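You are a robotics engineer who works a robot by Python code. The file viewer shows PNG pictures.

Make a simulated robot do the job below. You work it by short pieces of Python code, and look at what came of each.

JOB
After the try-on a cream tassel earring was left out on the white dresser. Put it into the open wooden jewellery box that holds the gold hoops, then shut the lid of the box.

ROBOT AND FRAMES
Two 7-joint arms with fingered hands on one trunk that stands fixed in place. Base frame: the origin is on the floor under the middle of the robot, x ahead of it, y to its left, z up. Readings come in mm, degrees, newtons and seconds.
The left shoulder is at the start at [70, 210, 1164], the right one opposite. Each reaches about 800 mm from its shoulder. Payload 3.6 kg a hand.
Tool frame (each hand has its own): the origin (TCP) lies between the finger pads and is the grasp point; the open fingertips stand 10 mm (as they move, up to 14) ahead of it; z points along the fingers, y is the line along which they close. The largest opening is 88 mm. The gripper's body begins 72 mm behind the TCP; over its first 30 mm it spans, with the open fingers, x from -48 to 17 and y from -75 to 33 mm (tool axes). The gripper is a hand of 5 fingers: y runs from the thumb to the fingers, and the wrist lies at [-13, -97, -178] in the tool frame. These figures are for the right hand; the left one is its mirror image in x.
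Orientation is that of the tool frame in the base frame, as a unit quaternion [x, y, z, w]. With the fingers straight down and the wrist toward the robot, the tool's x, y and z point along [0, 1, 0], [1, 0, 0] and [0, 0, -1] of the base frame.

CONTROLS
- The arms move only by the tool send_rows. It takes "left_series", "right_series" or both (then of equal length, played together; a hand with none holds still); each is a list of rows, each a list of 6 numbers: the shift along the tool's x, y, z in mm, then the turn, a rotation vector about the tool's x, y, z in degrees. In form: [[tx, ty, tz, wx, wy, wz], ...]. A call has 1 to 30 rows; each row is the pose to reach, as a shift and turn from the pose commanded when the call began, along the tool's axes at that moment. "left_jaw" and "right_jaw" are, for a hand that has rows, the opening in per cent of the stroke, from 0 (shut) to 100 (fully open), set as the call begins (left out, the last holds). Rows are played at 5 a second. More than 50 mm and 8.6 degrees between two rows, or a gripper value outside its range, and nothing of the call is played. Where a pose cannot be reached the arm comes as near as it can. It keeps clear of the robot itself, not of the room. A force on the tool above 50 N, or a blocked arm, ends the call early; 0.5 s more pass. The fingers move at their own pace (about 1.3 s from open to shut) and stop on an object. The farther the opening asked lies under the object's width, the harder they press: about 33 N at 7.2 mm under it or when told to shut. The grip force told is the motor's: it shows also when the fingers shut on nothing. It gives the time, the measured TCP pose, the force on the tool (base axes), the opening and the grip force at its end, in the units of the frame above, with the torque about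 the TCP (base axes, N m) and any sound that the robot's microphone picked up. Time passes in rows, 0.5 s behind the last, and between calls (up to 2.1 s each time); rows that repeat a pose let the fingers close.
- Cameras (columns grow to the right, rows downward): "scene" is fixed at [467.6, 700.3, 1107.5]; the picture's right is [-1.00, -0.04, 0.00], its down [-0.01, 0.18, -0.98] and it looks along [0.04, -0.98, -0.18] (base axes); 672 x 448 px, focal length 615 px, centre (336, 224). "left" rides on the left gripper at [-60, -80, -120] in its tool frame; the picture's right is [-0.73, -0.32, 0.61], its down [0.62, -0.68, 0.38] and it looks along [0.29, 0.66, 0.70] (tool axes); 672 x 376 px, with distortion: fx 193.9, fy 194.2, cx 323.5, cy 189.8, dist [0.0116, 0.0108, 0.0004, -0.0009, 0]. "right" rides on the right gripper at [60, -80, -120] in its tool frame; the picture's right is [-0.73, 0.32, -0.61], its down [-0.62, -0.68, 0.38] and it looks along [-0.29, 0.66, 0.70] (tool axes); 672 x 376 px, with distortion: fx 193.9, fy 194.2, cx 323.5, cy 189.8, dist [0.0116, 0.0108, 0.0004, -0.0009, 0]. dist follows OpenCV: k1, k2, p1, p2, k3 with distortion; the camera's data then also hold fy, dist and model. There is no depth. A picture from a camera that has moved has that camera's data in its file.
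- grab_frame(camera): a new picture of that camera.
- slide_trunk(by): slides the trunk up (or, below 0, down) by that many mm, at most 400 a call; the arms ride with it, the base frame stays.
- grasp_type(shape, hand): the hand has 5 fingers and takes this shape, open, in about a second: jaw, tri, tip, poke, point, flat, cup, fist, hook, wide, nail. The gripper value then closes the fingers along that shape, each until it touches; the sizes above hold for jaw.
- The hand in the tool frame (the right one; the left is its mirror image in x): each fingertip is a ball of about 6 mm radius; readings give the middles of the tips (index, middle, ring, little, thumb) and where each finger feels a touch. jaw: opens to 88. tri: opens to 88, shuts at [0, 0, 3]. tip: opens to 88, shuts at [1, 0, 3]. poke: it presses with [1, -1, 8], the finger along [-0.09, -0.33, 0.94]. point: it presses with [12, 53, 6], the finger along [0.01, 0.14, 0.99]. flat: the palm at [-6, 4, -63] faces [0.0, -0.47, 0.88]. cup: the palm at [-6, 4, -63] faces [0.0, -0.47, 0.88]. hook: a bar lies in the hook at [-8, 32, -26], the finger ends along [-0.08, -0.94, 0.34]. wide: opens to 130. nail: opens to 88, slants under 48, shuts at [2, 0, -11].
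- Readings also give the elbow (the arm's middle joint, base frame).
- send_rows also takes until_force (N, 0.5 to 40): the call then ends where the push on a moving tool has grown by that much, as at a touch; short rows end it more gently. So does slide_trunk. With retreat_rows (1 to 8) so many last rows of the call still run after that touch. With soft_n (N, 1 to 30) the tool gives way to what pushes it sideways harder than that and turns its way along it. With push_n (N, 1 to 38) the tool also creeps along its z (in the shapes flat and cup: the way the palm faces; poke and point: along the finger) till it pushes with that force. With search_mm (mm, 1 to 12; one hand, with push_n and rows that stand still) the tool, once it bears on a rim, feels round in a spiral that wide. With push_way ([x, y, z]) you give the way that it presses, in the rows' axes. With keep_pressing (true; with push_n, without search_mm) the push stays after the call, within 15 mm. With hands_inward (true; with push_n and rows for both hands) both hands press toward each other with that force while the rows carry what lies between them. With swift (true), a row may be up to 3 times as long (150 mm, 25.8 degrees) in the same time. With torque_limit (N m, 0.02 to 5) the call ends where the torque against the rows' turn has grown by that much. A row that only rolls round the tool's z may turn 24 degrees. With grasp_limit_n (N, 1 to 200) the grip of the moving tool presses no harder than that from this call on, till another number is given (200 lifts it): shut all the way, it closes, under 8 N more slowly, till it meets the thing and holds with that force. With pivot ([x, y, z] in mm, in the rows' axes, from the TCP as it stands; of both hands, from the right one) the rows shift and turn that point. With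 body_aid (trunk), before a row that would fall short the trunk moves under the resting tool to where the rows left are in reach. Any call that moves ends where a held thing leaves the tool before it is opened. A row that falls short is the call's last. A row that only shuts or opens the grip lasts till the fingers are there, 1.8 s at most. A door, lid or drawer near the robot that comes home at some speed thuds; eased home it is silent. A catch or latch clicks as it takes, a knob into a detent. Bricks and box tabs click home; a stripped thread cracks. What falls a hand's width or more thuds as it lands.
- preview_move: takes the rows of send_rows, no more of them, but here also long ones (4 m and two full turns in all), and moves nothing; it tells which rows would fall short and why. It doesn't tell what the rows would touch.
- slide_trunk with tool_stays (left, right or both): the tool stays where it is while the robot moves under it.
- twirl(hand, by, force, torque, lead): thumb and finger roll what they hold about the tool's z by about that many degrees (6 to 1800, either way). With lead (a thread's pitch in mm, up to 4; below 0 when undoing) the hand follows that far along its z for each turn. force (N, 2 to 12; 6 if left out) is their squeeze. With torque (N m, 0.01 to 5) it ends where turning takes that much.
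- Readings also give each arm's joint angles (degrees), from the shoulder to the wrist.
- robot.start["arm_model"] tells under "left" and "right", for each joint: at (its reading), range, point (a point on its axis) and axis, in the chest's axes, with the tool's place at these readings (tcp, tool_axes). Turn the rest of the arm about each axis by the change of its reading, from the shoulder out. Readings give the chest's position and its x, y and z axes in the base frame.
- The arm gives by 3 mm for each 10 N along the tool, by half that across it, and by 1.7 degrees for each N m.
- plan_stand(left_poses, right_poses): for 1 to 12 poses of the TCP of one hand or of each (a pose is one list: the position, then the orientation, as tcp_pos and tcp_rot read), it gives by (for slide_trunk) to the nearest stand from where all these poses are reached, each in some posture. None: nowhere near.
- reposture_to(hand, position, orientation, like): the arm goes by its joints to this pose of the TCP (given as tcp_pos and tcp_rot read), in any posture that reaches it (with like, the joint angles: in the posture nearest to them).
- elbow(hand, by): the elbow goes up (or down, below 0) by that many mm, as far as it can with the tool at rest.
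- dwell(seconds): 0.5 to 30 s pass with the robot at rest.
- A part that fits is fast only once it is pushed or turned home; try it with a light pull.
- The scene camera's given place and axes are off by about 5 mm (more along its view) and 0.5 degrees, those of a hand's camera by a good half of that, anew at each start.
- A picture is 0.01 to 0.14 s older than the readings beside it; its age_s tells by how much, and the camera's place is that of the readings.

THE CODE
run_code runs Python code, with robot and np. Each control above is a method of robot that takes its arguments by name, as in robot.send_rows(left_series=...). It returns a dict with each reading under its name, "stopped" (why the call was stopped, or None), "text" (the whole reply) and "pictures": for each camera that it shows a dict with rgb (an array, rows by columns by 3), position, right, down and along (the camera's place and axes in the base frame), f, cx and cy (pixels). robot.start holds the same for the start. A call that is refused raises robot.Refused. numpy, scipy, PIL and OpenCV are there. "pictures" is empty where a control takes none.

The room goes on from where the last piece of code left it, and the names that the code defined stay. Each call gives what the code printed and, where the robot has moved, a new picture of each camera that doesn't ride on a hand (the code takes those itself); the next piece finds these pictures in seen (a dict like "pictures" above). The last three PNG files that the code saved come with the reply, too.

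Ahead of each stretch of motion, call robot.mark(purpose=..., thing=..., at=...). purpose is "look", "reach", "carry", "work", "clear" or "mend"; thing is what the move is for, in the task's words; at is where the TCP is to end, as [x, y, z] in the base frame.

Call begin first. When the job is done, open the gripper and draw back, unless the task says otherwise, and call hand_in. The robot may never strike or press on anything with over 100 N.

Request:
begin()

```text
The code runs in /workdir/runs/start0.
time_s: 0.0
left_tcp_pos: [456.0, 157.8, 1109.8]
left_tcp_rot: [0.707, 0.708, 0.0, 0.0]
left_ft_force: [-0.4, 0.5, -0.4]
left_torque: [-0.03, 0.01, -0.01]
left_opening: 87.6
left_finger_force: 0.1
left_shape: jaw
left_fingertips: [[-6.0, 49.1, 1.8], [8.5, 50.1, 2.9], [22.6, 49.8, -0.4], [36.3, 48.5, -15.5], [0.6, -50.3, 0.8]]
left_joint angles: [-22.7, 141.2, 38.6, 128.1, 90.9, -51.8, 78.2]
left_elbow: [190.3, 389.7, 1387.9]
right_tcp_pos: [423.1, -212.6, 1124.1]
right_tcp_rot: [0.707, 0.707, -0.001, -0.001]
right_ft_force: [0.3, -0.2, -0.6]
right_torque: [-0.01, 0.0, -0.01]
right_opening: 87.9
right_finger_force: 0.0
right_shape: jaw
right_fingertips: [[4.4, 49.1, 1.2], [-9.0, 49.5, 2.8], [-23.2, 50.3, 0.3], [-35.5, 48.0, -16.2], [0.2, -50.0, 1.4]]
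right_joint angles: [-7.2, 132.8, 25.8, 133.7, -84.4, 51.3, -112.7]
right_elbow: [124.8, -430.0, 1376.2]
trunk travel left (down, up): [-700.0, 240.0]
chest position: [2.0, -0.1, 1164.5]
chest axes: [[1.0, -0.0004, -0.0019], [0.0004, 1.0, 0.0002], [0.0019, -0.0002, 1.0]]
at 0 s; pictures: scene
```

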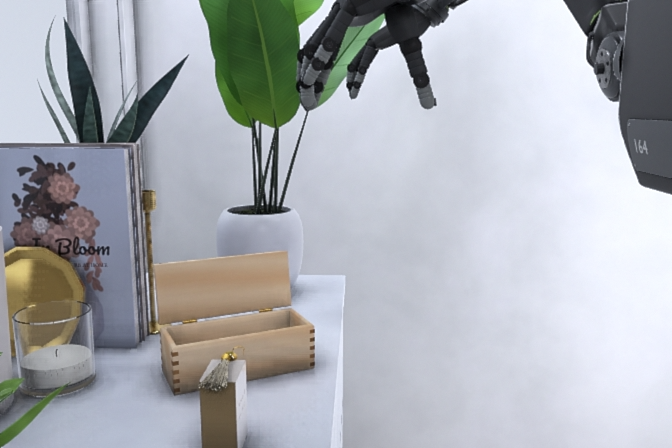

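```python
from PIL import Image
import json
print(robot.start.keys())
print(robot.start['arm_model'])
P={}
for c in ['scene','left','right']:
    r=robot.grab_frame(camera=c)
    p=r['pictures'][c]; P[c]=p
    print(c,{k:v for k,v in p.items() if k!='rgb'})
    im=Image.fromarray(p['rgb']); im=im.resize((im.width*2,im.height*2),Image.LANCZOS); im.save(f'{c}0.png')
```

```text
dict_keys(['stopped', 'text', 'time_s', 'left_tcp_pos', 'left_tcp_rot', 'left_ft_force', 'left_torque', 'left_opening', 'left_finger_force', 'left_shape', 'left_fingertips', 'left_joint angles', 'left_elbow', 'right_tcp_pos', 'right_tcp_rot', 'right_ft_force', 'right_torque', 'right_opening', 'right_finger_force', 'right_shape', 'right_fingertips', 'right_joint angles', 'right_elbow', 'trunk travel left (down, up)', 'chest position', 'chest axes', 'pictures', 'arm_model'])
{'left': {'at': [-22.73, 141.16, 38.57, 128.06, 90.95, -51.78, 78.25], 'range': [[-66.0, 170.0], [-23.0, 147.0], [-147.0, 147.0], [2.0, 144.0], [-164.0, 164.0], [-81.0, 81.0], [-172.0, 172.0]], 'point': [[67.8, 142.6, 0.2], [67.8, 210.5, 0.2], [95.4, 268.2, 66.4], [185.1, 388.8, 222.5], [254.4, 322.8, 203.2], [353.8, 170.5, 124.8], [387.1, 170.5, 81.0]], 'axis': [[0.0, -1.0, 0.0002], [0.9231, -0.0001, -0.3846], [-0.2996, -0.6272, -0.7189], [0.3869, 0.6089, -0.6925], [-0.502, 0.769, 0.3957], [-0.7798, -0.2046, -0.5916], [-0.6044, 0.0, 0.7967]], 'slides': [False, False, False, False, False, False, False], 'tcp': [451.3, 157.9, -52.7], 'tool_axes': [[-0.0007, 1.0, -0.0006], [1.0, 0.0007, 0.0033], [0.0033, -0.0006, -1.0]]}, 'right': {'at': [-7.21, 132.78, 25.76, 133.67, -84.39, 51.27, -112.66], 'range': [[-66.0, 170.0], [-23.0, 147.0], [-147.0, 147.0], [2.0, 144.0], [-164.0, 164.0], [-81.0, 81.0], [-172.0, 172.0]], 'point': [[67.8, -142.1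, 0.3], [67.8, -210.1, 0.3], [75.5, -277.6, 62.4], [120.8, -426.6, 213.1], [198.8, -369.0, 201.8], [321.0, -226.3, 139.0], [354.2, -226.3, 95.2]], 'axis': [[0.0, -1.0, 0.0002], [-0.9923, 0.0, 0.1237], [0.084, -0.7338, 0.6741], [-0.3495, 0.6118, 0.7096], [0.617, 0.7202, -0.3171], [-0.7359, 0.3852, -0.5569], [0.6036, 0.0005, -0.7973]], 'slides': [False, False, False, False, False, False, False], 'tcp': [418.2, -213.7, -38.6], 'tool_axes': [[-0.0004, 1.0, 0.0004], [1.0, 0.0004, 0.0023], [0.0023, 0.0004, -1.0]]}}
scene {'position': array([ 467.6,  700.3, 1107.5]), 'right': array([-0.9992, -0.0411,  0.    ]), 'down': array([-0.0074,  0.1802, -0.9836]), 'along': array([ 0.0404, -0.9828, -0.1803]), 'f': 615.4, 'cx': 336.0, 'cy': 224.0, 'age_s': 0.136}
left {'position': array([ 376.8,   97.7, 1229.9]), 'right': array([-0.3249, -0.7255, -0.6066]), 'down': array([-0.6807,  0.6247, -0.3826]), 'along': array([ 0.6566,  0.2886, -0.6968]), 'f': 193.9, 'cx': 323.5, 'cy': 189.8, 'fy': 194.2, 'dist': array([ 0.0116,  0.0108,  0.0004, -0.0009,  0.    ]), 'model': 'radial', 'age_s': 0.132}
right {'position': array([ 343. , -155.4, 1242.4]), 'right': array([ 0.3232, -0.7261,  0.6069]), 'down': array([-0.6811, -0.6238, -0.3835]), 'along': array([ 0.657 , -0.2893, -0.6961]), 'f': 193.9, 'cx': 323.5, 'cy': 189.8, 'fy': 194.2, 'dist': array([ 0.0116,  0.0108,  0.0004, -0.0009,  0.    ]), 'model': 'radial', 'age_s': 0.117}
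at 0 s; pictures: scene0.png, left0.png, right0.png
```

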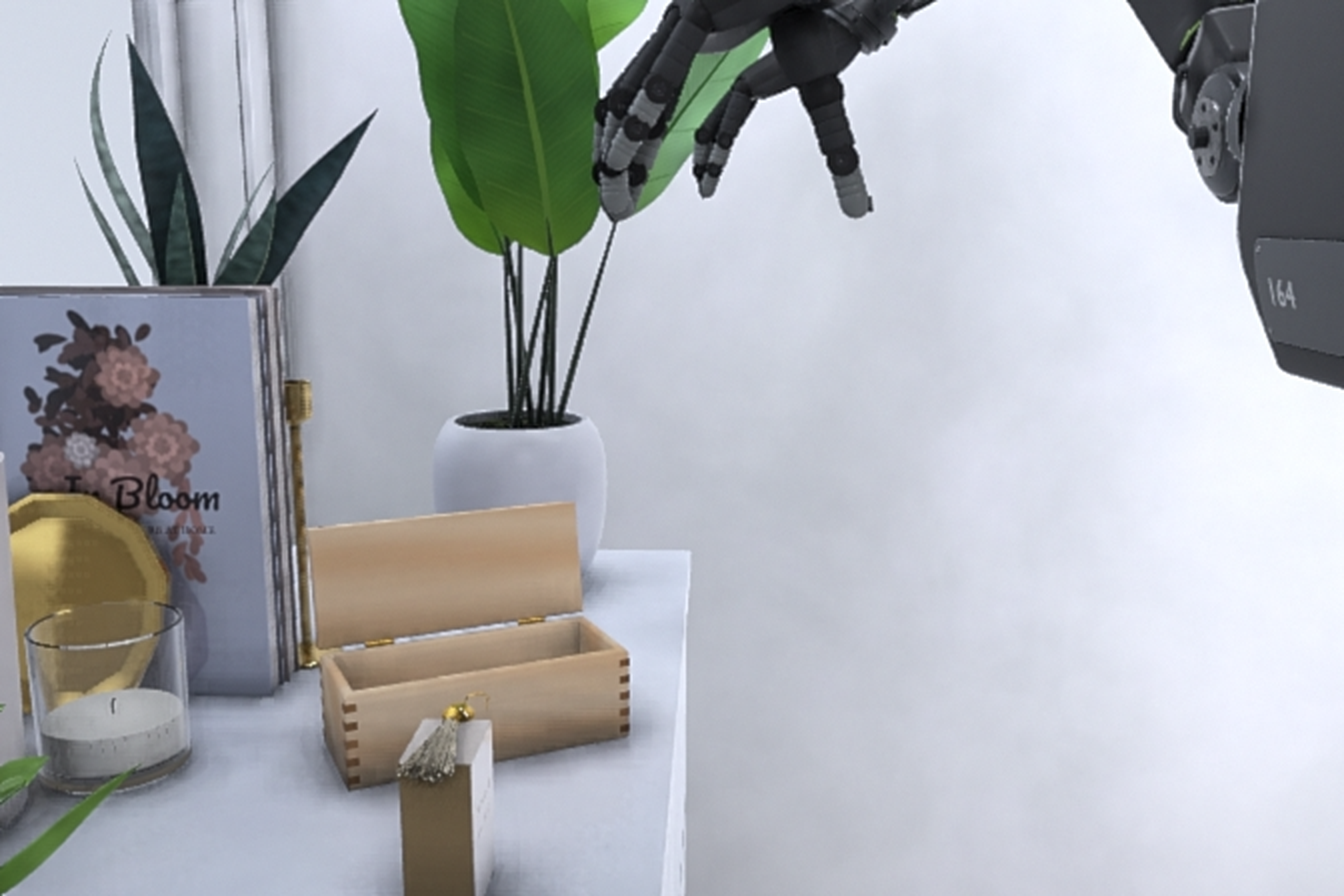

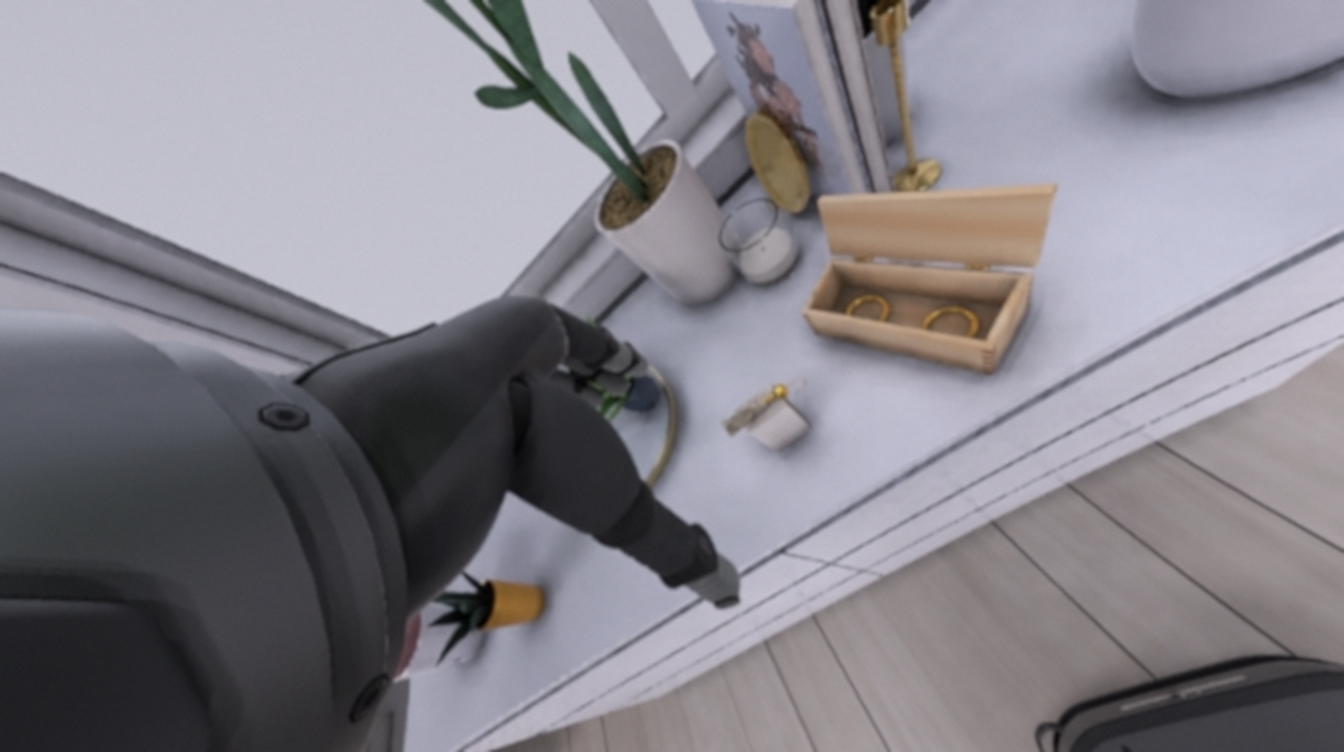

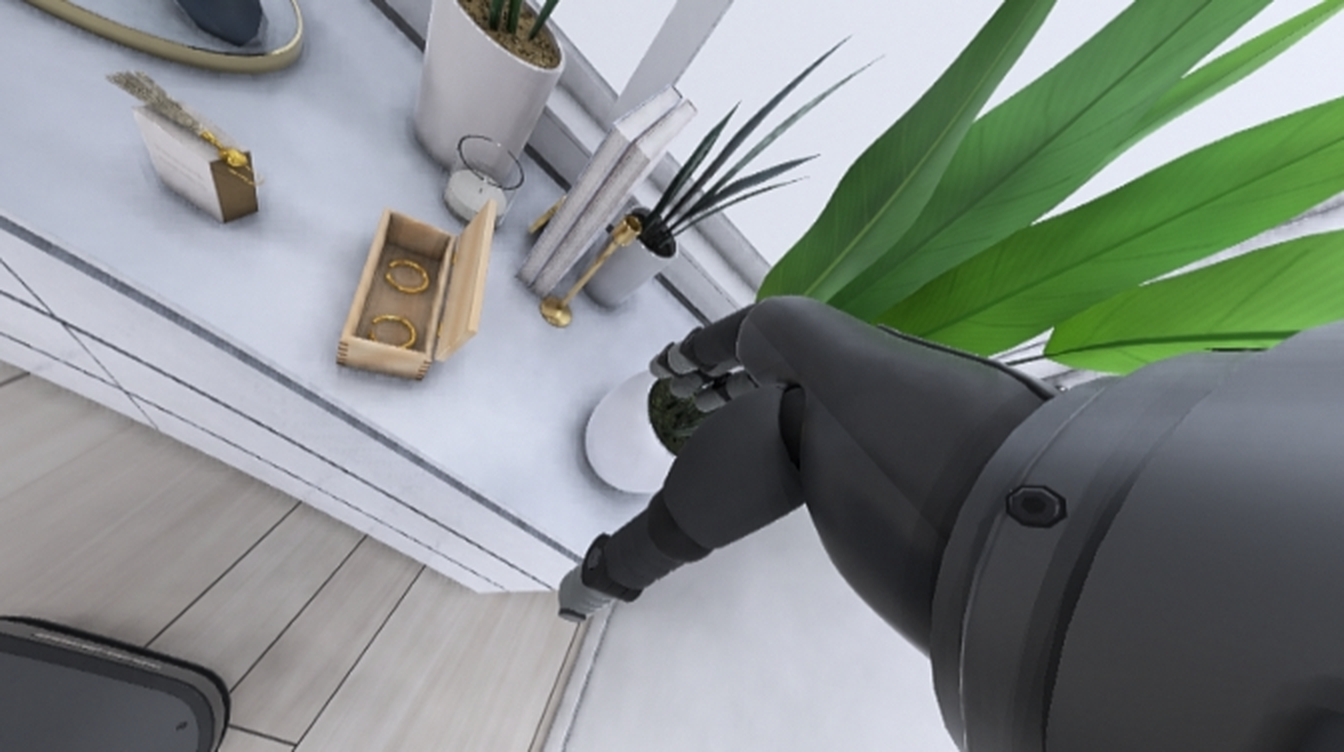

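```python
import cv2
from PIL import ImageDraw
def crop(p,box,s,name,grid=10):
    im=Image.fromarray(p['rgb']).crop(box); im=im.resize((im.width*s,im.height*s),Image.BICUBIC)
    d=ImageDraw.Draw(im)
    if grid:
        for x in range((box[0]//grid+1)*grid,box[2],grid):
            X=(x-box[0]+.5)*s; d.line([(X,0),(X,8)],fill=(255,0,0)); d.text((X+2,8),str(x),fill=(255,0,0))
        for y in range((box[1]//grid+1)*grid,box[3],grid):
            Y=(y-box[1]+.5)*s; d.line([(0,Y),(8,Y)],fill=(255,0,0)); d.text((10,Y-4),str(y),fill=(255,0,0))
        for x in range((box[0]//grid+1)*grid,box[2],grid):
            for y in range((box[1]//grid+1)*grid,box[3],grid):
                X=(x-box[0]+.5)*s;Y=(y-box[1]+.5)*s; d.ellipse([X-1,Y-1,X+1,Y+1],fill=(255,0,0))
    im.save(name)
crop(P['scene'],(180,330,280,448),9,'a.png')
crop(P['left'],(345,170,425,240),12,'b.png')
crop(P['right'],(40,20,150,120),9,'c.png')
```

```text
at 0 s; pictures: a.png, b.png, c.png
```

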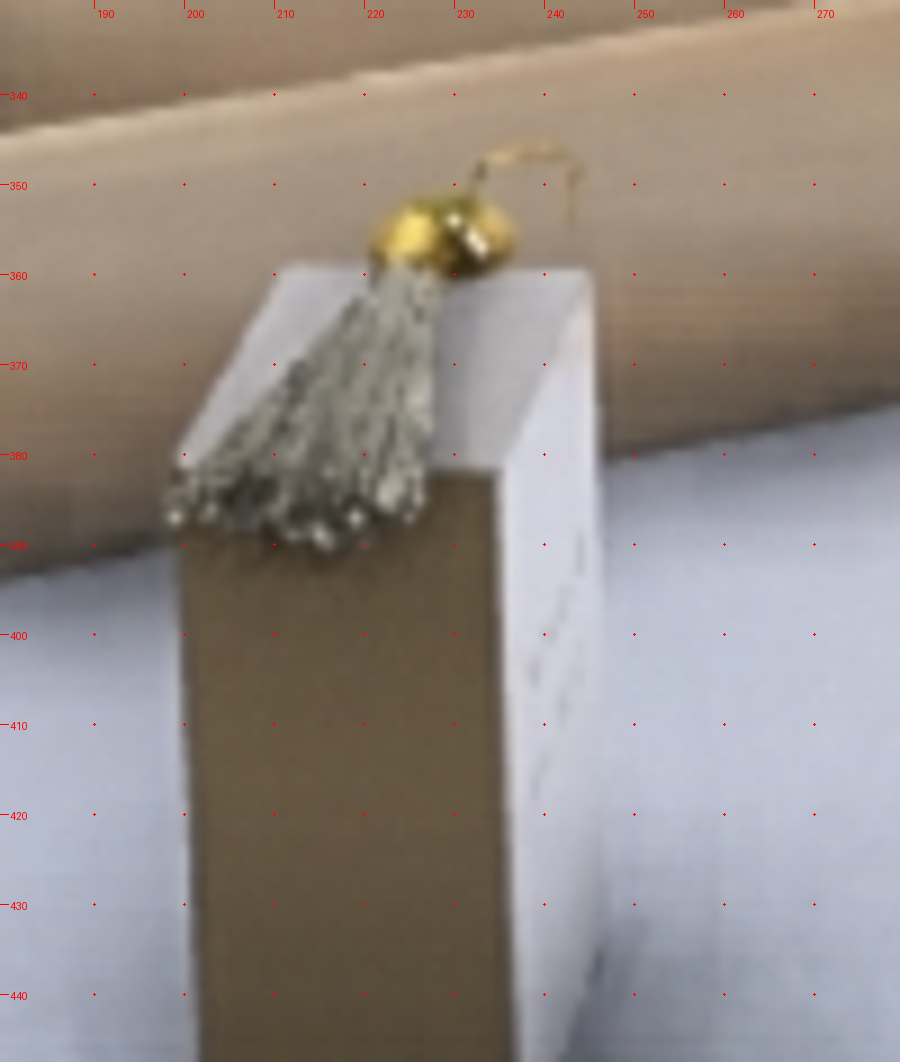

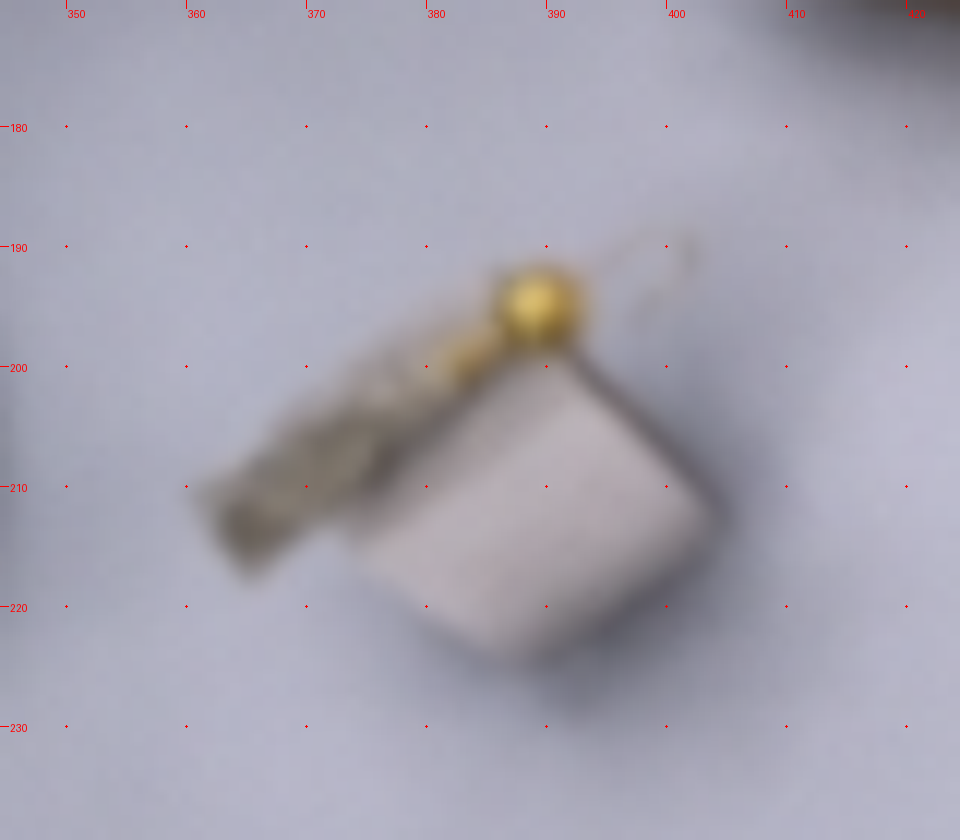

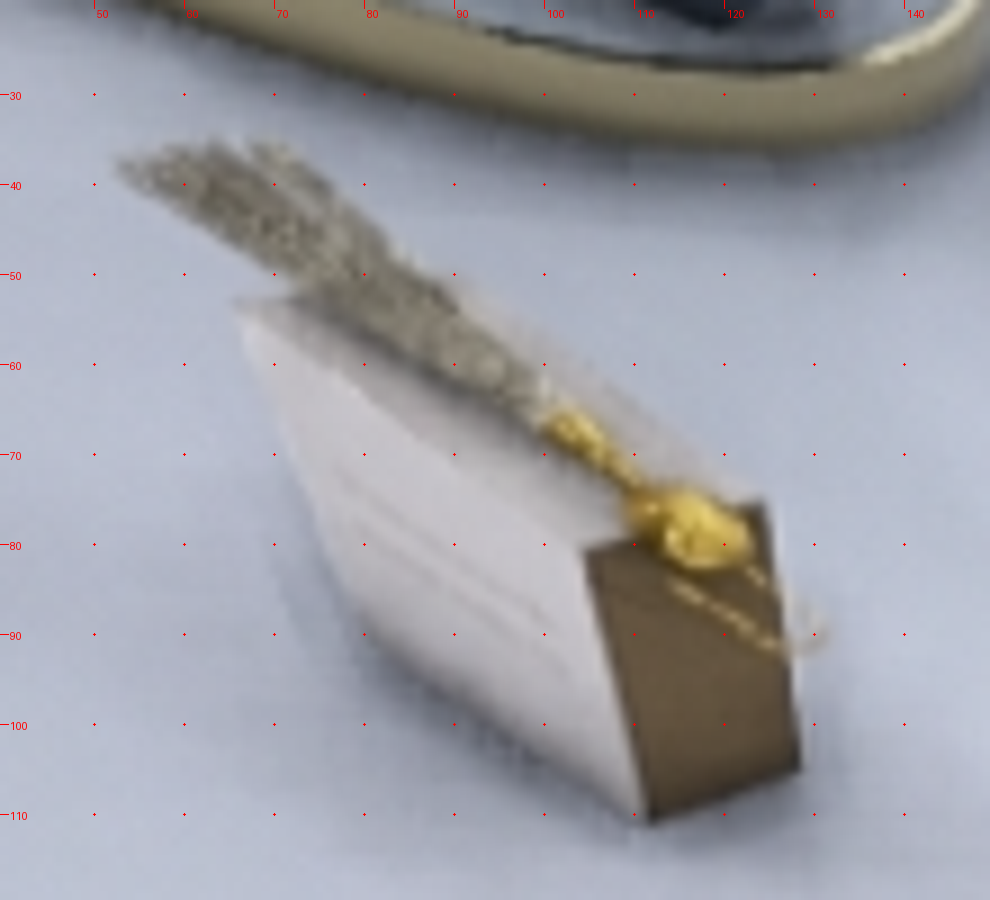

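```python
crop(P['scene'],(140,240,330,405),6,'a.png')
crop(P['left'],(390,80,540,195),8,'b.png')
crop(P['right'],(155,85,265,200),9,'c.png')
```

```text
at 0 s; pictures: a.png, b.png, c.png
```

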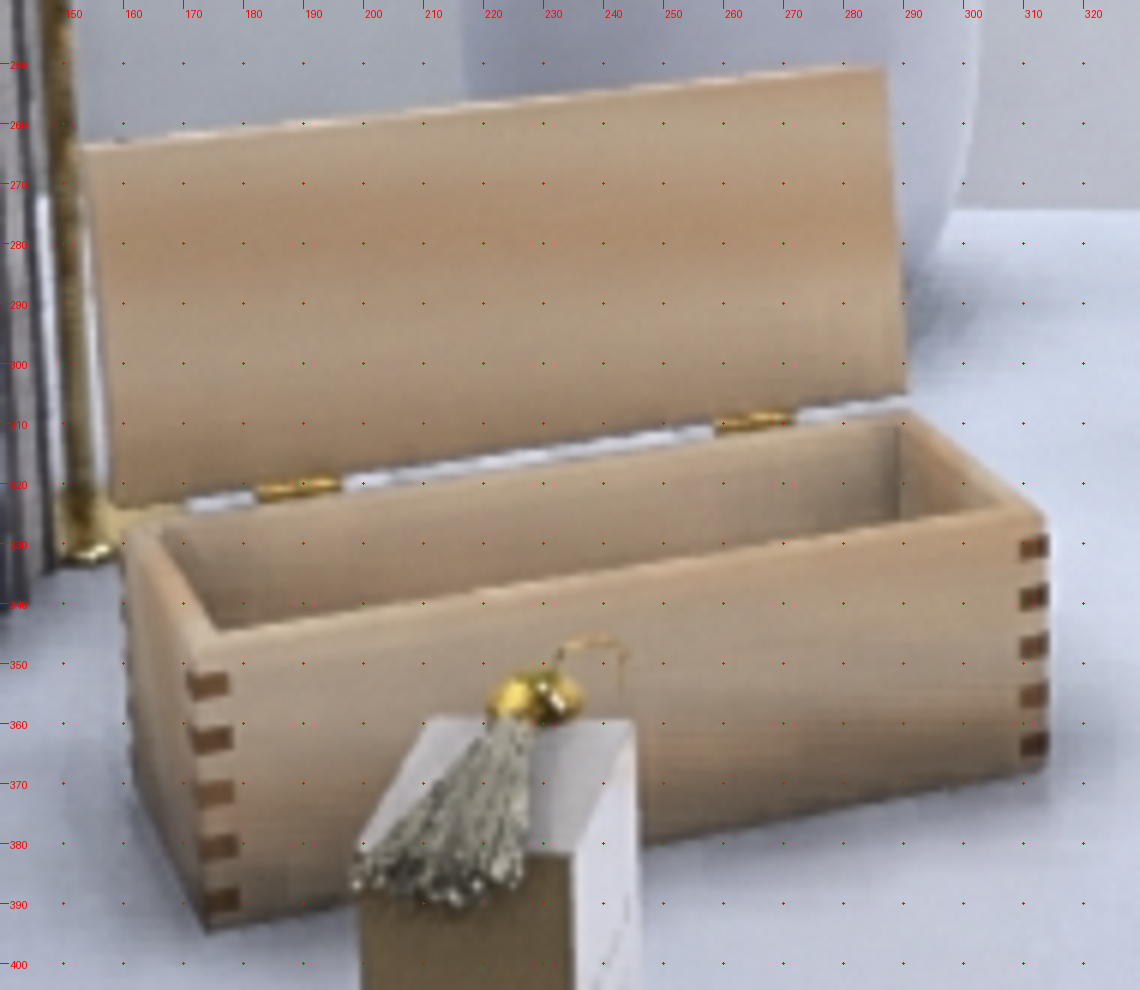

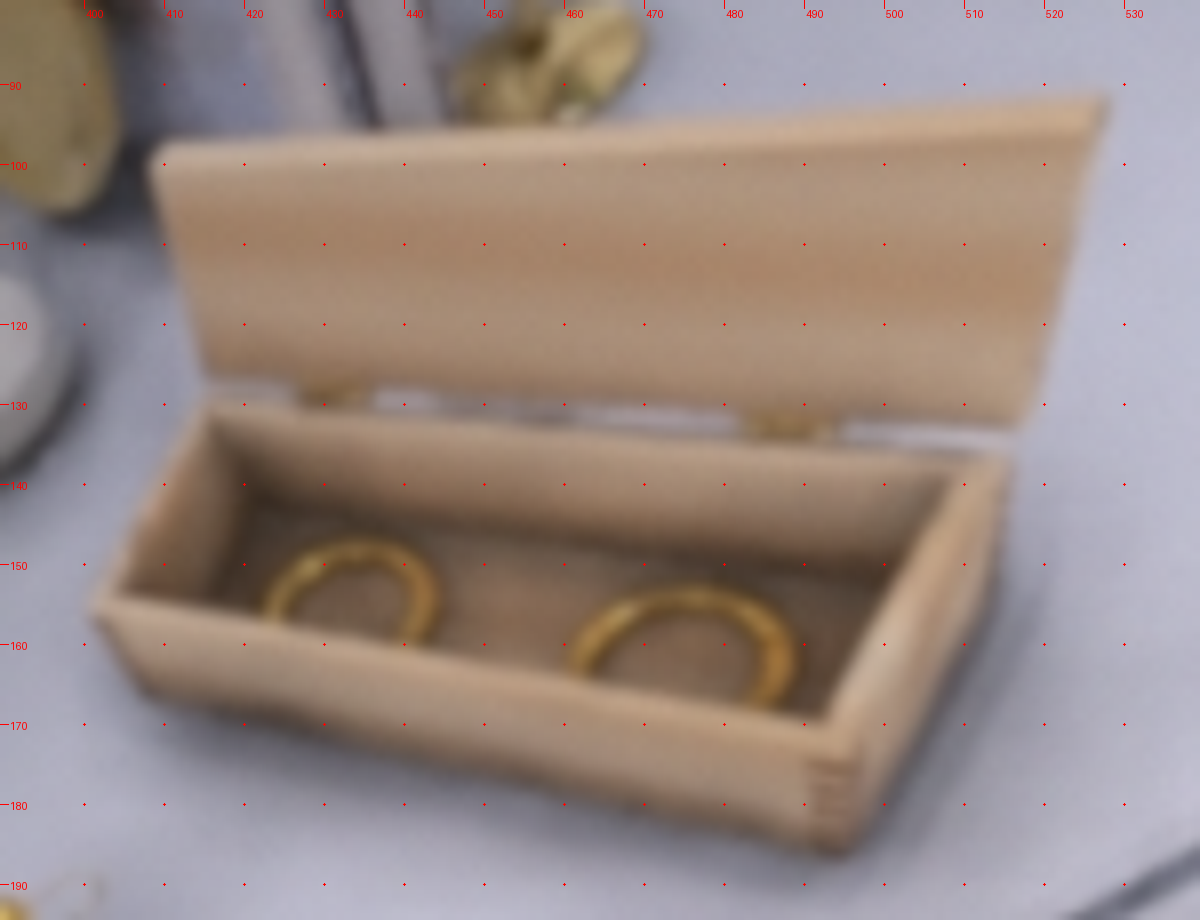

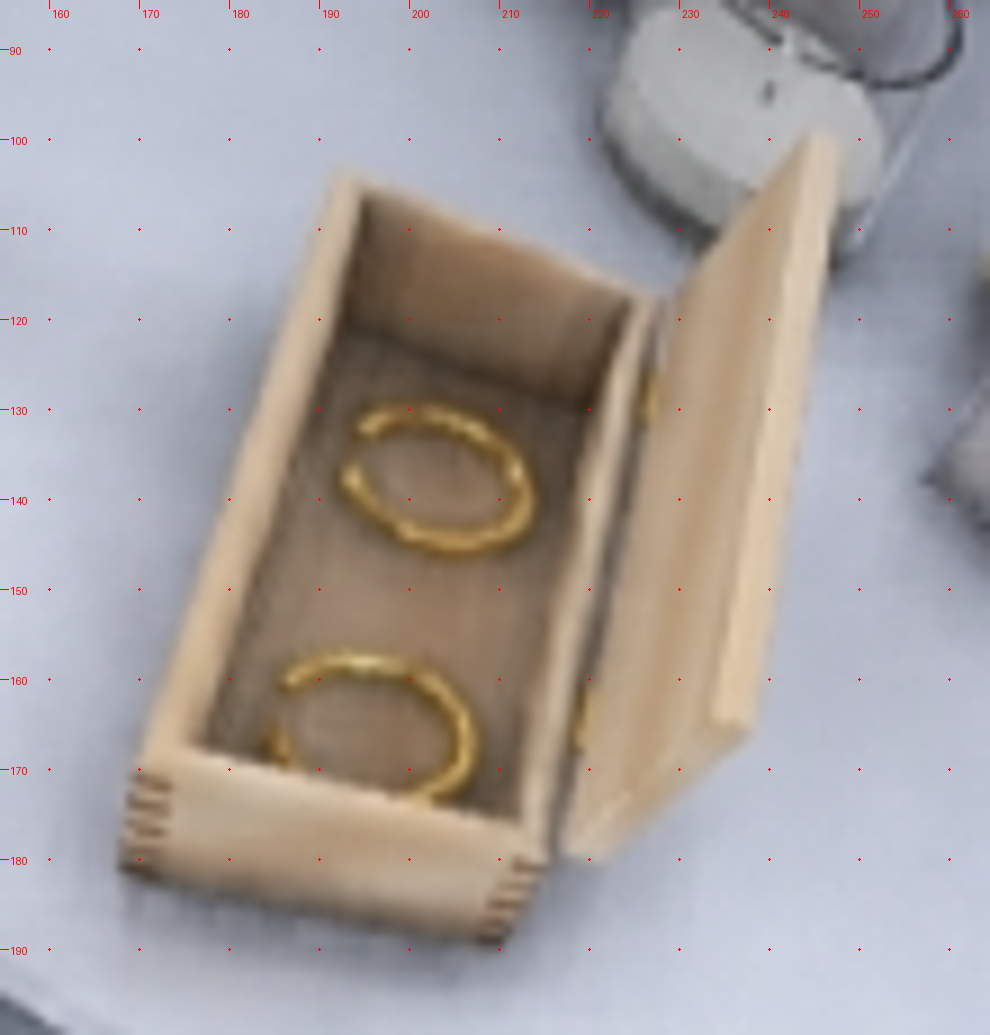

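```python
from scipy.spatial.transform import Rotation as Rot
from scipy.optimize import least_squares
np.set_printoptions(precision=1,suppress=True,linewidth=150)
def KD(p):
    K=np.array([[p['f'],0,p['cx']],[0,p.get('fy',p['f']),p['cy']],[0,0,1.]]); D=np.array(p.get('dist',np.zeros(5)),float); return K,D
def Rc(p):
    M=np.array([p['right'],p['down'],p['along']]).T
    u,s,v=np.linalg.svd(M); return u@v
def ray(p,uv):
    K,D=KD(p); n=cv2.undistortPoints(np.array([[uv]],float),K,D)[0,0]
    d=Rc(p)@np.array([n[0],n[1],1]); return np.array(p['position'],float),d/np.linalg.norm(d)
def proj(p,X):
    K,D=KD(p); X=np.atleast_2d(np.array(X,float)); c=(X-p['position'])@Rc(p)
    return cv2.projectPoints(c,np.zeros(3),np.zeros(3),K,D)[0][:,0]
def tri(obs):
    A=np.zeros((3,3));b=np.zeros(3)
    for p,uv in obs:
        o,d=ray(p,uv); M=np.eye(3)-np.outer(d,d); A+=M;b+=M@o
    X=np.linalg.solve(A,b)
    X=least_squares(lambda X:np.concatenate([proj(p,X)[0]-uv for p,uv in obs])*1.0,X).x
    return X,[np.round(proj(p,X)[0]-uv,1).tolist() for p,uv in obs]
def onz(p,uv,z):
    o,d=ray(p,uv); return o+d*(z-o[2])/d[2]
S,L,R_=P['scene'],P['left'],P['right']
pts={
'rim_front_far':[(170.5,347.5),(401,155.5),(192,103.5)],
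'rim_front_near':[(314,325),(496,173),(169.5,169.5)],
'rim_back_far':[(159.5,326.5),(415,129),(227,118)],
'rim_back_near':[(292,307.5),(516,136.5),(215.5,179)],
'bot_front_near':[(313.5,368),(494,187),(167.5,181.5)],
'bot_front_far':[(173.5,395),(407.5,166.5),None],
'lid_top_far_in':[(153.5,264),(408.5,100.5),(244.5,99)],
'lid_top_near_in':[(287,251),(526,96),(233.5,165)],
'hinge_far':[(189.5,320.7),(431,129),(226.7,128.5)],
'hinge_near':[(265,309.7),(488,132.7),(219.3,164.5)],
'bead':[(230,355.5),(389.3,195),(117,78)],
'cap':[(225,356),(383.5,199.5),(103,67.5)],
'tassel_end':[(212,386),(363,214),(61,37)],
'hooktop':[(238,346.5),(401.5,189.5),(130,91)],
'card_top_nearR':[(245,359.5),(391.5,201),(104.5,80.5)],
'card_top_nearL':[(235,381.5),(373.5,215),(66,53)],
'card_top_farR':[(211,359),None,(124.5,75)],
'card_bot_nearR':[None,(404,213),(111.5,111)],
}
X={}
for k,v in pts.items():
    obs=[(p,np.array(uv)) for p,uv in zip((S,L,R_),v) if uv is not None]
    X[k],e=tri(obs); print(k,X[k],e)
```

```text
rim_front_far [677.1  49.7 841.5] [[4.1, 2.9], [-3.6, -2.4], [4.3, -3.9]]
rim_front_near [519.  -32.7 842.2] [[5.0, 1.7], [-1.6, -1.2], [3.4, -3.2]]
rim_back_far [710.3 -13.8 842.5] [[3.7, 3.0], [-3.1, -2.5], [4.0, -3.8]]
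rim_back_near [553.9 -96.4 842.7] [[4.6, 2.3], [-1.8, -2.9], [2.0, -2.4]]
bot_front_near [520.5 -30.8 786. ] [[4.5, 1.5], [-1.4, -1.6], [3.1, -3.3]]
bot_front_far [679.8  47.7 785.1] [[1.5, 1.0], [-2.4, -3.2]]
lid_top_far_in [718.6 -28.1 917.2] [[3.7, 3.8], [-3.5, -2.8], [3.6, -3.4]]
lid_top_near_in [ 560.5 -110.   916.4] [[5.1, 3.4], [-1.7, -2.7], [2.4, -3.3]]
hinge_far [678.4 -33.  844.2] [[3.5, 2.6], [-2.7, -2.6], [3.0, -2.9]]
hinge_near [588.4 -80.8 844. ] [[4.5, 2.5], [-2.0, -2.5], [2.9, -3.2]]
bead [593.8 122.9 864.7] [[3.8, 2.1], [-2.1, -1.5], [3.5, -3.8]]
cap [593.4 139.9 870.5] [[5.4, 2.9], [-3.9, -1.8], [5.1, -4.9]]
tassel_end [594.2 195.7 866.4] [[4.5, 2.3], [-3.5, -0.2], [4.8, -4.7]]
hooktop [589.6  98.1 864. ] [[4.6, 2.4], [-3.0, -2.0], [4.0, -3.9]]
card_top_nearR [578.1 126.4 862.3] [[3.8, 2.0], [-1.1, -0.6], [3.9, -4.5]]
card_top_nearL [578. 176. 862.] [[4.2, 2.0], [-2.3, -0.3], [4.3, -4.5]]
card_top_farR [612.7 127.8 862.8] [[3.0, 2.1], [4.1, -5.1]]
card_bot_nearR [571.9 126.3 781.8] [[0.7, 1.3], [0.8, -1.0]]
at 0 s; pictures: none, as the robot has not moved
```

```python
st=robot.start
def pose(r,h): return np.array(r[h+'_tcp_pos'],float),Rot.from_quat(r[h+'_tcp_rot']).as_matrix()
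def tips(r,h):
    p,R=pose(r,h); return p+np.array(r[h+'_fingertips'])@R.T
def crop2(p,box,s,name,marks=(),lines=(),grid=10):
    crop(p,box,s,name,grid)
    im=Image.open(name); d=ImageDraw.Draw(im)
    f=lambda uv:((uv[0]-box[0]+.5)*s,(uv[1]-box[1]+.5)*s)
    for X_,rad in marks:
        uv=proj(p,X_)[0]; dist=(np.array(X_)-p['position'])@Rc(p)[:,2]; r=max(rad*p['f']/dist*s,2); x,y=f(uv)
        d.ellipse([x-r,y-r,x+r,y+r],outline=(0,255,0)); d.ellipse([x-1,y-1,x+1,y+1],fill=(0,255,0))
    for ln in lines:
        d.line([f(u) for u in proj(p,ln)],fill=(0,255,255))
    im.save(name)
mk=[(t,6) for h in('left','right') for t in tips(st,h)]
for t,_ in mk: print(t,proj(S,t))
crop2(S,(285,40,450,125),7,'a.png',mk)
crop2(L,(270,150,390,320),6,'b.png',mk[:5])
crop2(R_,(265,150,385,320),6,'c.png',mk[5:])
```

```text
[ 505.1  151.9 1108. ] [[319.  110.6]]
[ 506.1  166.4 1106.9] [[316.7 111.9]]
[ 505.8  180.5 1110.2] [[315.8 107.9]]
[ 504.4  194.2 1125.3] [[316.1  88.7]]
[ 405.7  158.3 1109. ] [[433.7 109.4]]
[ 472.2 -208.2 1122.8] [[358.6 100.5]]
[ 472.6 -221.6 1121.2] [[358.4 101.7]]
[ 473.4 -235.8 1123.7] [[357.9 100.2]]
[ 471.1 -248.1 1140.2] [[359.5  89.1]]
[ 373.1 -212.4 1122.8] [[427.2 100.4]]
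at 0 s; pictures: a.png, b.png, c.png
```

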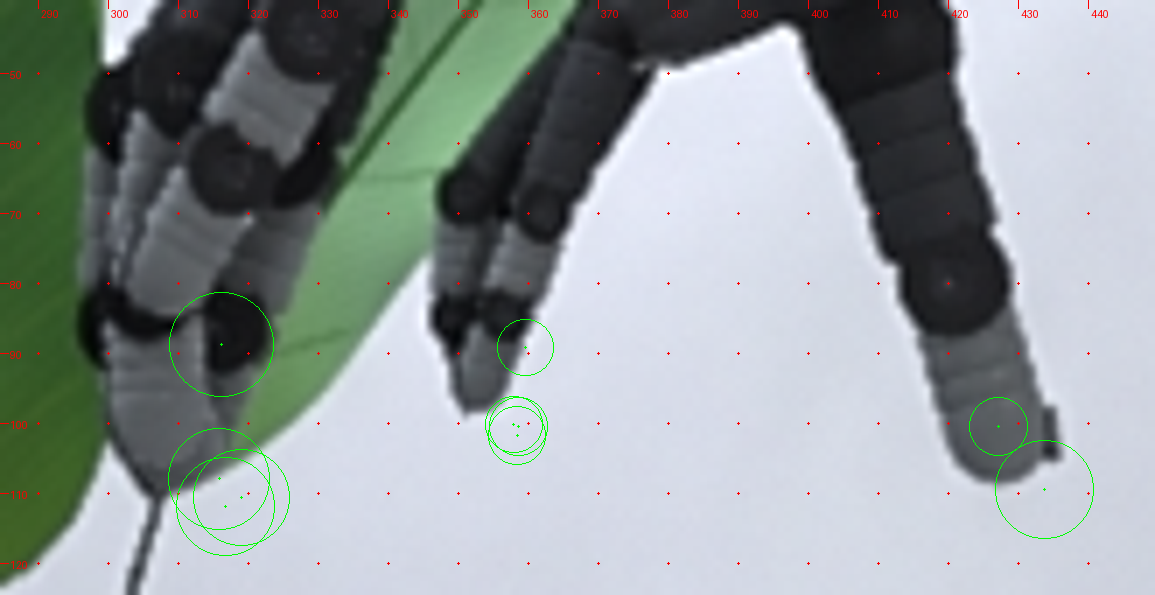

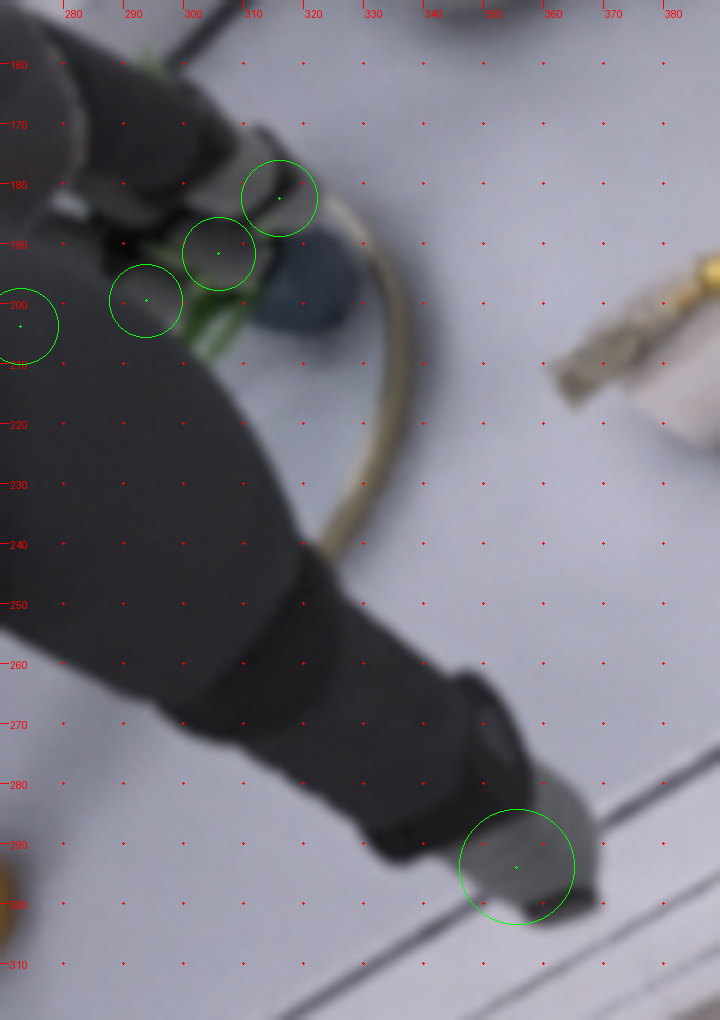

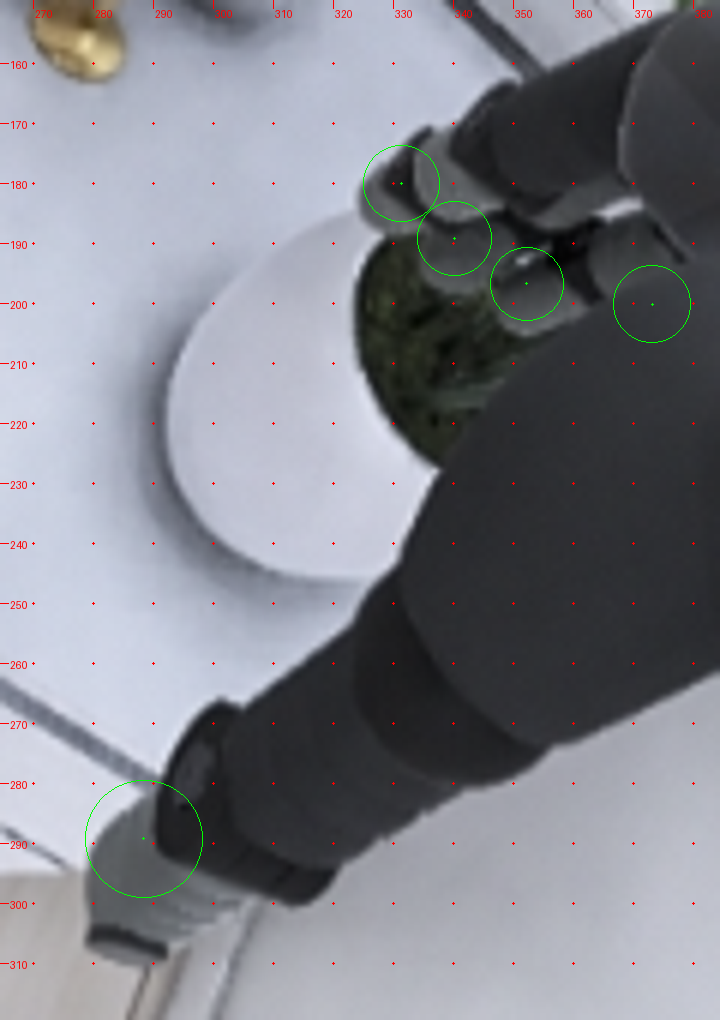

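```python
def corr(p,e):
    q=dict(p); R=Rc(p); Rn=R@Rot.from_rotvec(np.radians(e[3:])).as_matrix()
    q['position']=np.array(p['position'])+R@e[:3]; q['right'],q['down'],q['along']=Rn.T; return q
tl,tr=tips(st,'left'),tips(st,'right')
OBS=[] # (camname, picture, pointname, uv, sigma)
for k,v in pts.items():
    for cn,p,uv in zip(('scene','left','right'),(S,L,R_),v):
        if uv is not None: OBS.append((cn,p,k,np.array(uv,float),2.0 if k in('tassel_end','cap','hooktop') else 0.7))
ANC=[('scene',S,tl[4],np.array([427,101.3]),1.0),('scene',S,(tr[0]+tr[1])/2,np.array([352.7,94.5]),1.0),
     ('right',R_,tr[0],np.array([331,182.]),1.5),('right',R_,tr[1],np.array([340,192.]),1.5),('right',R_,tr[2],np.array([352.5,199.]),1.5)]
CN=['scene','left','right']
SIG={'scene':np.array([4,4,7,.45,.45,.45]),'left':np.array([2.5,2.5,3.5,.3,.3,.3]),'right':np.array([2.5,2.5,3.5,.3,.3,.3])}
def ba():
    names=sorted({o[2] for o in OBS})
    for k in names:
        if k not in X: X[k]=tri([(o[1],o[3]) for o in OBS if o[2]==k])[0]
    def un(x): return {c:x[6*i:6*i+6] for i,c in enumerate(CN)},{k:x[18+3*i:21+3*i] for i,k in enumerate(names)}
    def f(x):
        E,Y=un(x); cache={}; r=[]
        def cp(cn,p):
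            if id(p) not in cache: cache[id(p)]=corr(p,E[cn])
            return cache[id(p)]
        for cn,p,k,uv,s in OBS: r.append((proj(cp(cn,p),Y[k])[0]-uv)/s)
        for cn,p,x_,uv,s in ANC: r.append((proj(cp(cn,p),x_)[0]-uv)/s)
        for c in CN: r.append(E[c]/SIG[c])
        return np.concatenate(r)
    x0=np.concatenate([np.zeros(18)]+[X[k] for k in names])
    s=least_squares(f,x0,loss='soft_l1',f_scale=2.); E,Y=un(s.x)
    C=np.linalg.inv(s.jac.T@s.jac); sd=np.sqrt(np.diag(C))
    for c in CN: print(c,np.round(E[c],2).tolist())
    for i,k in enumerate(names): print(k,Y[k],sd[18+3*i:21+3*i],[np.round(proj(corr(p,E[cn]),Y[k])[0]-uv,1).tolist() for cn,p,kk,uv,_ in OBS if kk==k])
    print([np.round(proj(corr(p,E[cn]),x_)[0]-uv,1).tolist() for cn,p,x_,uv,_ in ANC])
    return E,Y
E,Y=ba()
```

```text
scene [2.81, 2.74, 7.59, -0.35, 0.47, -0.36]
left [-1.54, 2.22, -3.64, -0.17, -0.16, -0.21]
right [0.0, -1.66, -0.71, 0.11, 0.07, 0.17]
bead [587.9 123.7 861.7] [2.1 2.4 2.5] [[-0.4, -0.1], [0.4, -0.2], [-0.5, 0.3]]
bot_front_far [668.7  51.5 782.1] [2.8 2.8 3.3] [[-0.0, -0.0], [0.0, 0.0]]
bot_front_near [515.8 -29.1 782.5] [1.9 2.  3. ] [[-0.2, -0.1], [0.1, 0.3], [0.0, 0.1]]
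cap [587.6 140.6 867.6] [2.6 3.  3. ] [[1.3, 0.5], [-1.5, -0.6], [0.9, -0.6]]
card_bot_nearR [573.3 128.7 781.4] [2.9 3.  5. ] [[0.1, 0.1], [0.1, -0.1]]
card_top_farR [605.5 127.7 859.1] [2.2 2.5 2.6] [[0.1, 0.1], [0.1, -0.2]]
card_top_nearL [572.4 176.4 859.2] [2.  2.7 2.6] [[-0.2, -0.1], [0.1, 0.6], [0.1, 0.1]]
card_top_nearR [572.6 127.2 859.3] [2.  2.4 2.5] [[-0.5, -0.1], [1.3, 0.6], [-0.1, -0.2]]
hinge_far [670.8 -31.1 840.9] [2.5 2.  2.8] [[-0.2, -0.1], [0.0, -0.2], [-0.4, 0.3]]
hinge_near [583.2 -79.  840.6] [2.  1.8 2.7] [[-0.0, 0.0], [0.1, -0.0], [-0.1, -0.0]]
hooktop [583.9  99.2 861. ] [2.6 2.9 3.1] [[0.4, 0.2], [-0.7, -0.5], [0.1, 0.1]]
lid_top_far_in [710.5 -26.4 913.8] [2.7 1.9 2.4] [[0.2, 0.2], [-0.3, -0.3], [0.0, -0.1]]
lid_top_near_in [ 556.9 -108.9  913.3] [1.7 1.6 2.1] [[0.0, 0.1], [0.0, -0.1], [-0.0, -0.1]]
rim_back_far [701.8 -11.9 839.2] [2.8 2.1 2.9] [[0.4, 0.3], [-0.2, -0.2], [0.4, -0.5]]
rim_back_near [549.5 -94.8 839.1] [1.9 1.8 2.7] [[-0.3, -0.1], [-0.2, -0.4], [-0.7, 0.7]]
rim_front_far [669.1  51.1 838.3] [2.6 2.2 2.8] [[0.6, 0.4], [-0.8, -0.4], [0.6, -0.4]]
rim_front_near [515.1 -31.1 838.6] [1.7 1.8 2.6] [[0.1, -0.3], [-0.3, 0.7], [0.5, 0.3]]
tassel_end [588.3 195.9 863.6] [2.5 3.1 3. ] [[0.3, -0.0], [-0.9, 0.6], [0.5, -0.0]]
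[[0.6, -0.0], [-0.1, -0.2], [0.1, 0.2], [0.0, -0.7], [-0.5, -0.3]]
at 0 s; pictures: none, as the robot has not moved
```

```python
from scipy.spatial.transform import Slerp
R0=np.array([[0,1,0],[1,0,0],[0,0,-1.]]).T
def Rz(a): return Rot.from_euler('z',a,degrees=True).as_matrix()
def Rax(ax,a): return Rot.from_rotvec(np.radians(a)*np.array(ax,float)/np.linalg.norm(ax)).as_matrix()
CMD={h:pose(st,h) for h in('left','right')}
def to_rows(h,poses,base=None):
    p0,Rb=base or CMD[h]
    return [list(map(float,np.concatenate([Rb.T@(p-p0),np.degrees(Rot.from_matrix(Rb.T@R).as_rotvec())]))) for p,R in poses]
def ease(t): return t*t*(3-2*t)
def line(a,b,n,e=ease):
    sl=Slerp([0,1],Rot.from_matrix([a[1],b[1]]))
    return [(a[0]+(b[0]-a[0])*e(i/n),sl(e(i/n)).as_matrix()) for i in range(1,n+1)]
LAST={}
def show(r,h='left'):
    print('t',r['time_s'],'stopped',r['stopped'])
    for k in r:
        if k.startswith(h+'_') or 'sound' in k or k.startswith('chest p'): print('  ',k,r[k])
def go(h,poses,jaw=None,**kw):
    a={h+'_series':to_rows(h,poses)}
    if jaw is not None: a[h+'_jaw']=jaw
    r=robot.send_rows(**a,**kw); LAST['r']=r
    CMD[h]=poses[-1] if not r['stopped'] else pose(r,h)
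    print(r['text']); return r
pre=(np.array([588.,156,905]),R0)
bc=(Y['rim_front_far']+Y['rim_front_near']+Y['rim_back_far']+Y['rim_back_near'])/4
u=(Y['rim_front_far']-Y['rim_front_near']+Y['rim_back_far']-Y['rim_back_near']); u[2]=0; u/=np.linalg.norm(u)
print(bc,np.degrees(np.arctan2(u[1],u[0])))
yaw=np.degrees(np.arctan2(u[1],u[0]))-90
test=[pre,(np.array([588.,156,862]),R0),(np.array([588.,156,905]),R0),(np.array([bc[0],bc[1],900]),Rz(yaw)@R0),(np.array([bc[0],bc[1],800]),Rz(yaw)@R0)]
print(robot.preview_move(left_series=to_rows('left',test))['text'])
```

```text
[608.9 -21.7 838.8] 28.324068867062234
left hand would fall short: row 1, 2, 3, 4, 5 (row 1: joint 1, 2 at its end (1 is at the shoulder); short by 18.0 mm and 0.0 degrees; another posture of the arm reaches the last pose; with body_aid the robot looks for a place from which the rows are in reach)
left fingertips at the last pose, as now bent (base frame): [[626.0, -68.0, 799.0], [639.0, -62.0, 798.0], [651.0, -55.0, 801.0], [662.0, -47.0, 817.0], [584.0, 22.0, 800.0]]
at 0 s; pictures: scene
```

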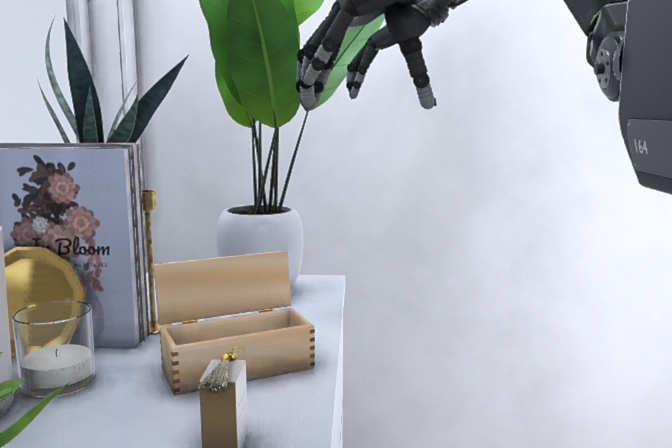

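```python
def q7(p,R): return list(map(float,p))+list(map(float,Rot.from_matrix(R).as_quat()))
r=robot.plan_stand(left_poses=[q7(*t) for t in test]); print(r['text'])
AM=st['arm_model']
def fk(h,q,chest=np.array([2,-.1,1164.5]),allp=False):
    m=AM[h]; R=np.eye(3); t=np.zeros(3); Ps=[]
    for a,pt,ax,qq in zip(m['at'],m['point'],m['axis'],q):
        pt=np.array(pt); Ps.append(R@pt+t+chest); Ri=Rax(ax,qq-a); t=R@(pt-Ri@pt)+t; R=R@Ri
    p=R@np.array(m['tcp'])+t+chest; Rt=R@np.array(m['tool_axes']).T
    return (p,Rt,Ps) if allp else (p,Rt)
def ik(h,p,R,q0,dz=0,w=0.02):
    rg=np.array(AM[h]['range']); ch=np.array([2,-.1,1164.5+dz])
    def f(q):
        a,b=fk(h,q,ch); return np.concatenate([a-p,np.degrees(Rot.from_matrix(b@R.T).as_rotvec())*4,(q-q0)*w])
    s=least_squares(f,np.clip(q0,rg[:,0]+1.1,rg[:,1]-1.1),bounds=(rg[:,0]+1,rg[:,1]-1)); return s.x,np.linalg.norm(s.fun[:6])
q0=np.array(AM['left']['at'])
for dz in (0,-100,-200,-300):
    q=q0; print('dz',dz)
    a=(CMD['left'][0]+[0,0,dz],R0)
    for t in test:
        for pp in line(a,t,4): q,e=ik('left',*pp,q,dz)
        a=t; print('  ',t[0],q,round(e,1),fk('left',q,np.array([2,0,1164.5+dz]),True)[2][3])
```

```text
by: -100.0
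dz 0
   [588. 156. 905.] [-65.  146.   41.1 103.3  56.4 -39.2  90.2] 19.5 [ 319.1  366.2 1257.3]
   [588. 156. 862.] [-65.  146.   34.9 104.9  47.4 -33.6  99.4] 43.5 [ 318.7  368.3 1254.9]
   [588. 156. 905.] [-65.  146.   41.1 103.3  56.4 -39.2  90.2] 19.5 [ 319.1  366.2 1257.3]
   [608.9 -21.7 900. ] [-65.  146.   46.9 103.3 103.5 -12.2  -1. ] 125.2 [ 319.3  364.4 1259.6]
   [608.9 -21.7 800. ] [-65.  146.   37.6 106.9  70.2  -4.2  29.8] 179.4 [ 318.9  367.3 1255.9]
dz -100
   [588. 156. 905.] [-57.  146.   47.9 101.5  74.8 -47.8  74.6] 0.0 [ 303.7  364.2 1193.8]
   [588. 156. 862.] [-62.9 146.   48.  101.4  67.1 -46.5  79.8] 0.0 [ 315.7  364.1 1169. ]
   [588. 156. 905.] [-58.2 145.2  49.6 101.5  74.1 -49.1  74.1] 0.0 [ 304.2  367.6 1188.6]
   [608.9 -21.7 900. ] [-65.  146.   58.6  98.3 111.7 -24.7  -6.9] 89.3 [ 319.1  361.5 1164.7]
   [608.9 -21.7 800. ] [-65.  146.   46.9 103.3 103.5 -12.3  -1. ] 125.2 [ 319.3  364.4 1159.6]
dz -200
   [588. 156. 905.] [-47.3 146.   51.7  97.1  90.8 -54.7  61.2] 0.0 [ 278.2  363.1 1132.8]
   [588. 156. 862.] [-50.7 146.   49.3  99.8  84.6 -50.9  67. ] 0.0 [ 287.9  363.8 1119.3]
   [588. 156. 905.] [-47.5 145.9  51.9  97.1  90.7 -54.8  61.2] 0.0 [ 278.4  363.5 1132.2]
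   [608.9 -21.7 900. ] [-65.  146.   71.9  92.5 114.  -38.8  -7.8] 75.3 [ 318.   359.1 1070.9]
   [608.9 -21.7 800. ] [-65.  146.   58.6  98.3 111.7 -24.7  -6.9] 89.3 [ 319.1  361.5 1064.7]
dz -300
   [588. 156. 905.] [-46.7 146.   65.7  86.3  97.  -69.8  49.9] 0.0 [ 273.7  360.1 1040.8]
   [588. 156. 862.] [-49.2 144.2  63.4  91.8  92.7 -65.7  54.7] 0.0 [ 277.8  368.7 1027.9]
   [588. 156. 905.] [-46.8 146.   65.8  86.3  97.  -69.8  49.9] 0.0 [ 273.8  360.1 1040.7]
   [608.9 -21.7 900. ] [-65.  146.   85.3  87.1 113.7 -51.   -7.1] 82.5 [315.9 358.  977.3]
   [608.9 -21.7 800. ] [-65.  146.   71.9  92.5 114.  -38.8  -7.8] 75.3 [318.  359.1 970.9]
at 0 s; pictures: scene
```

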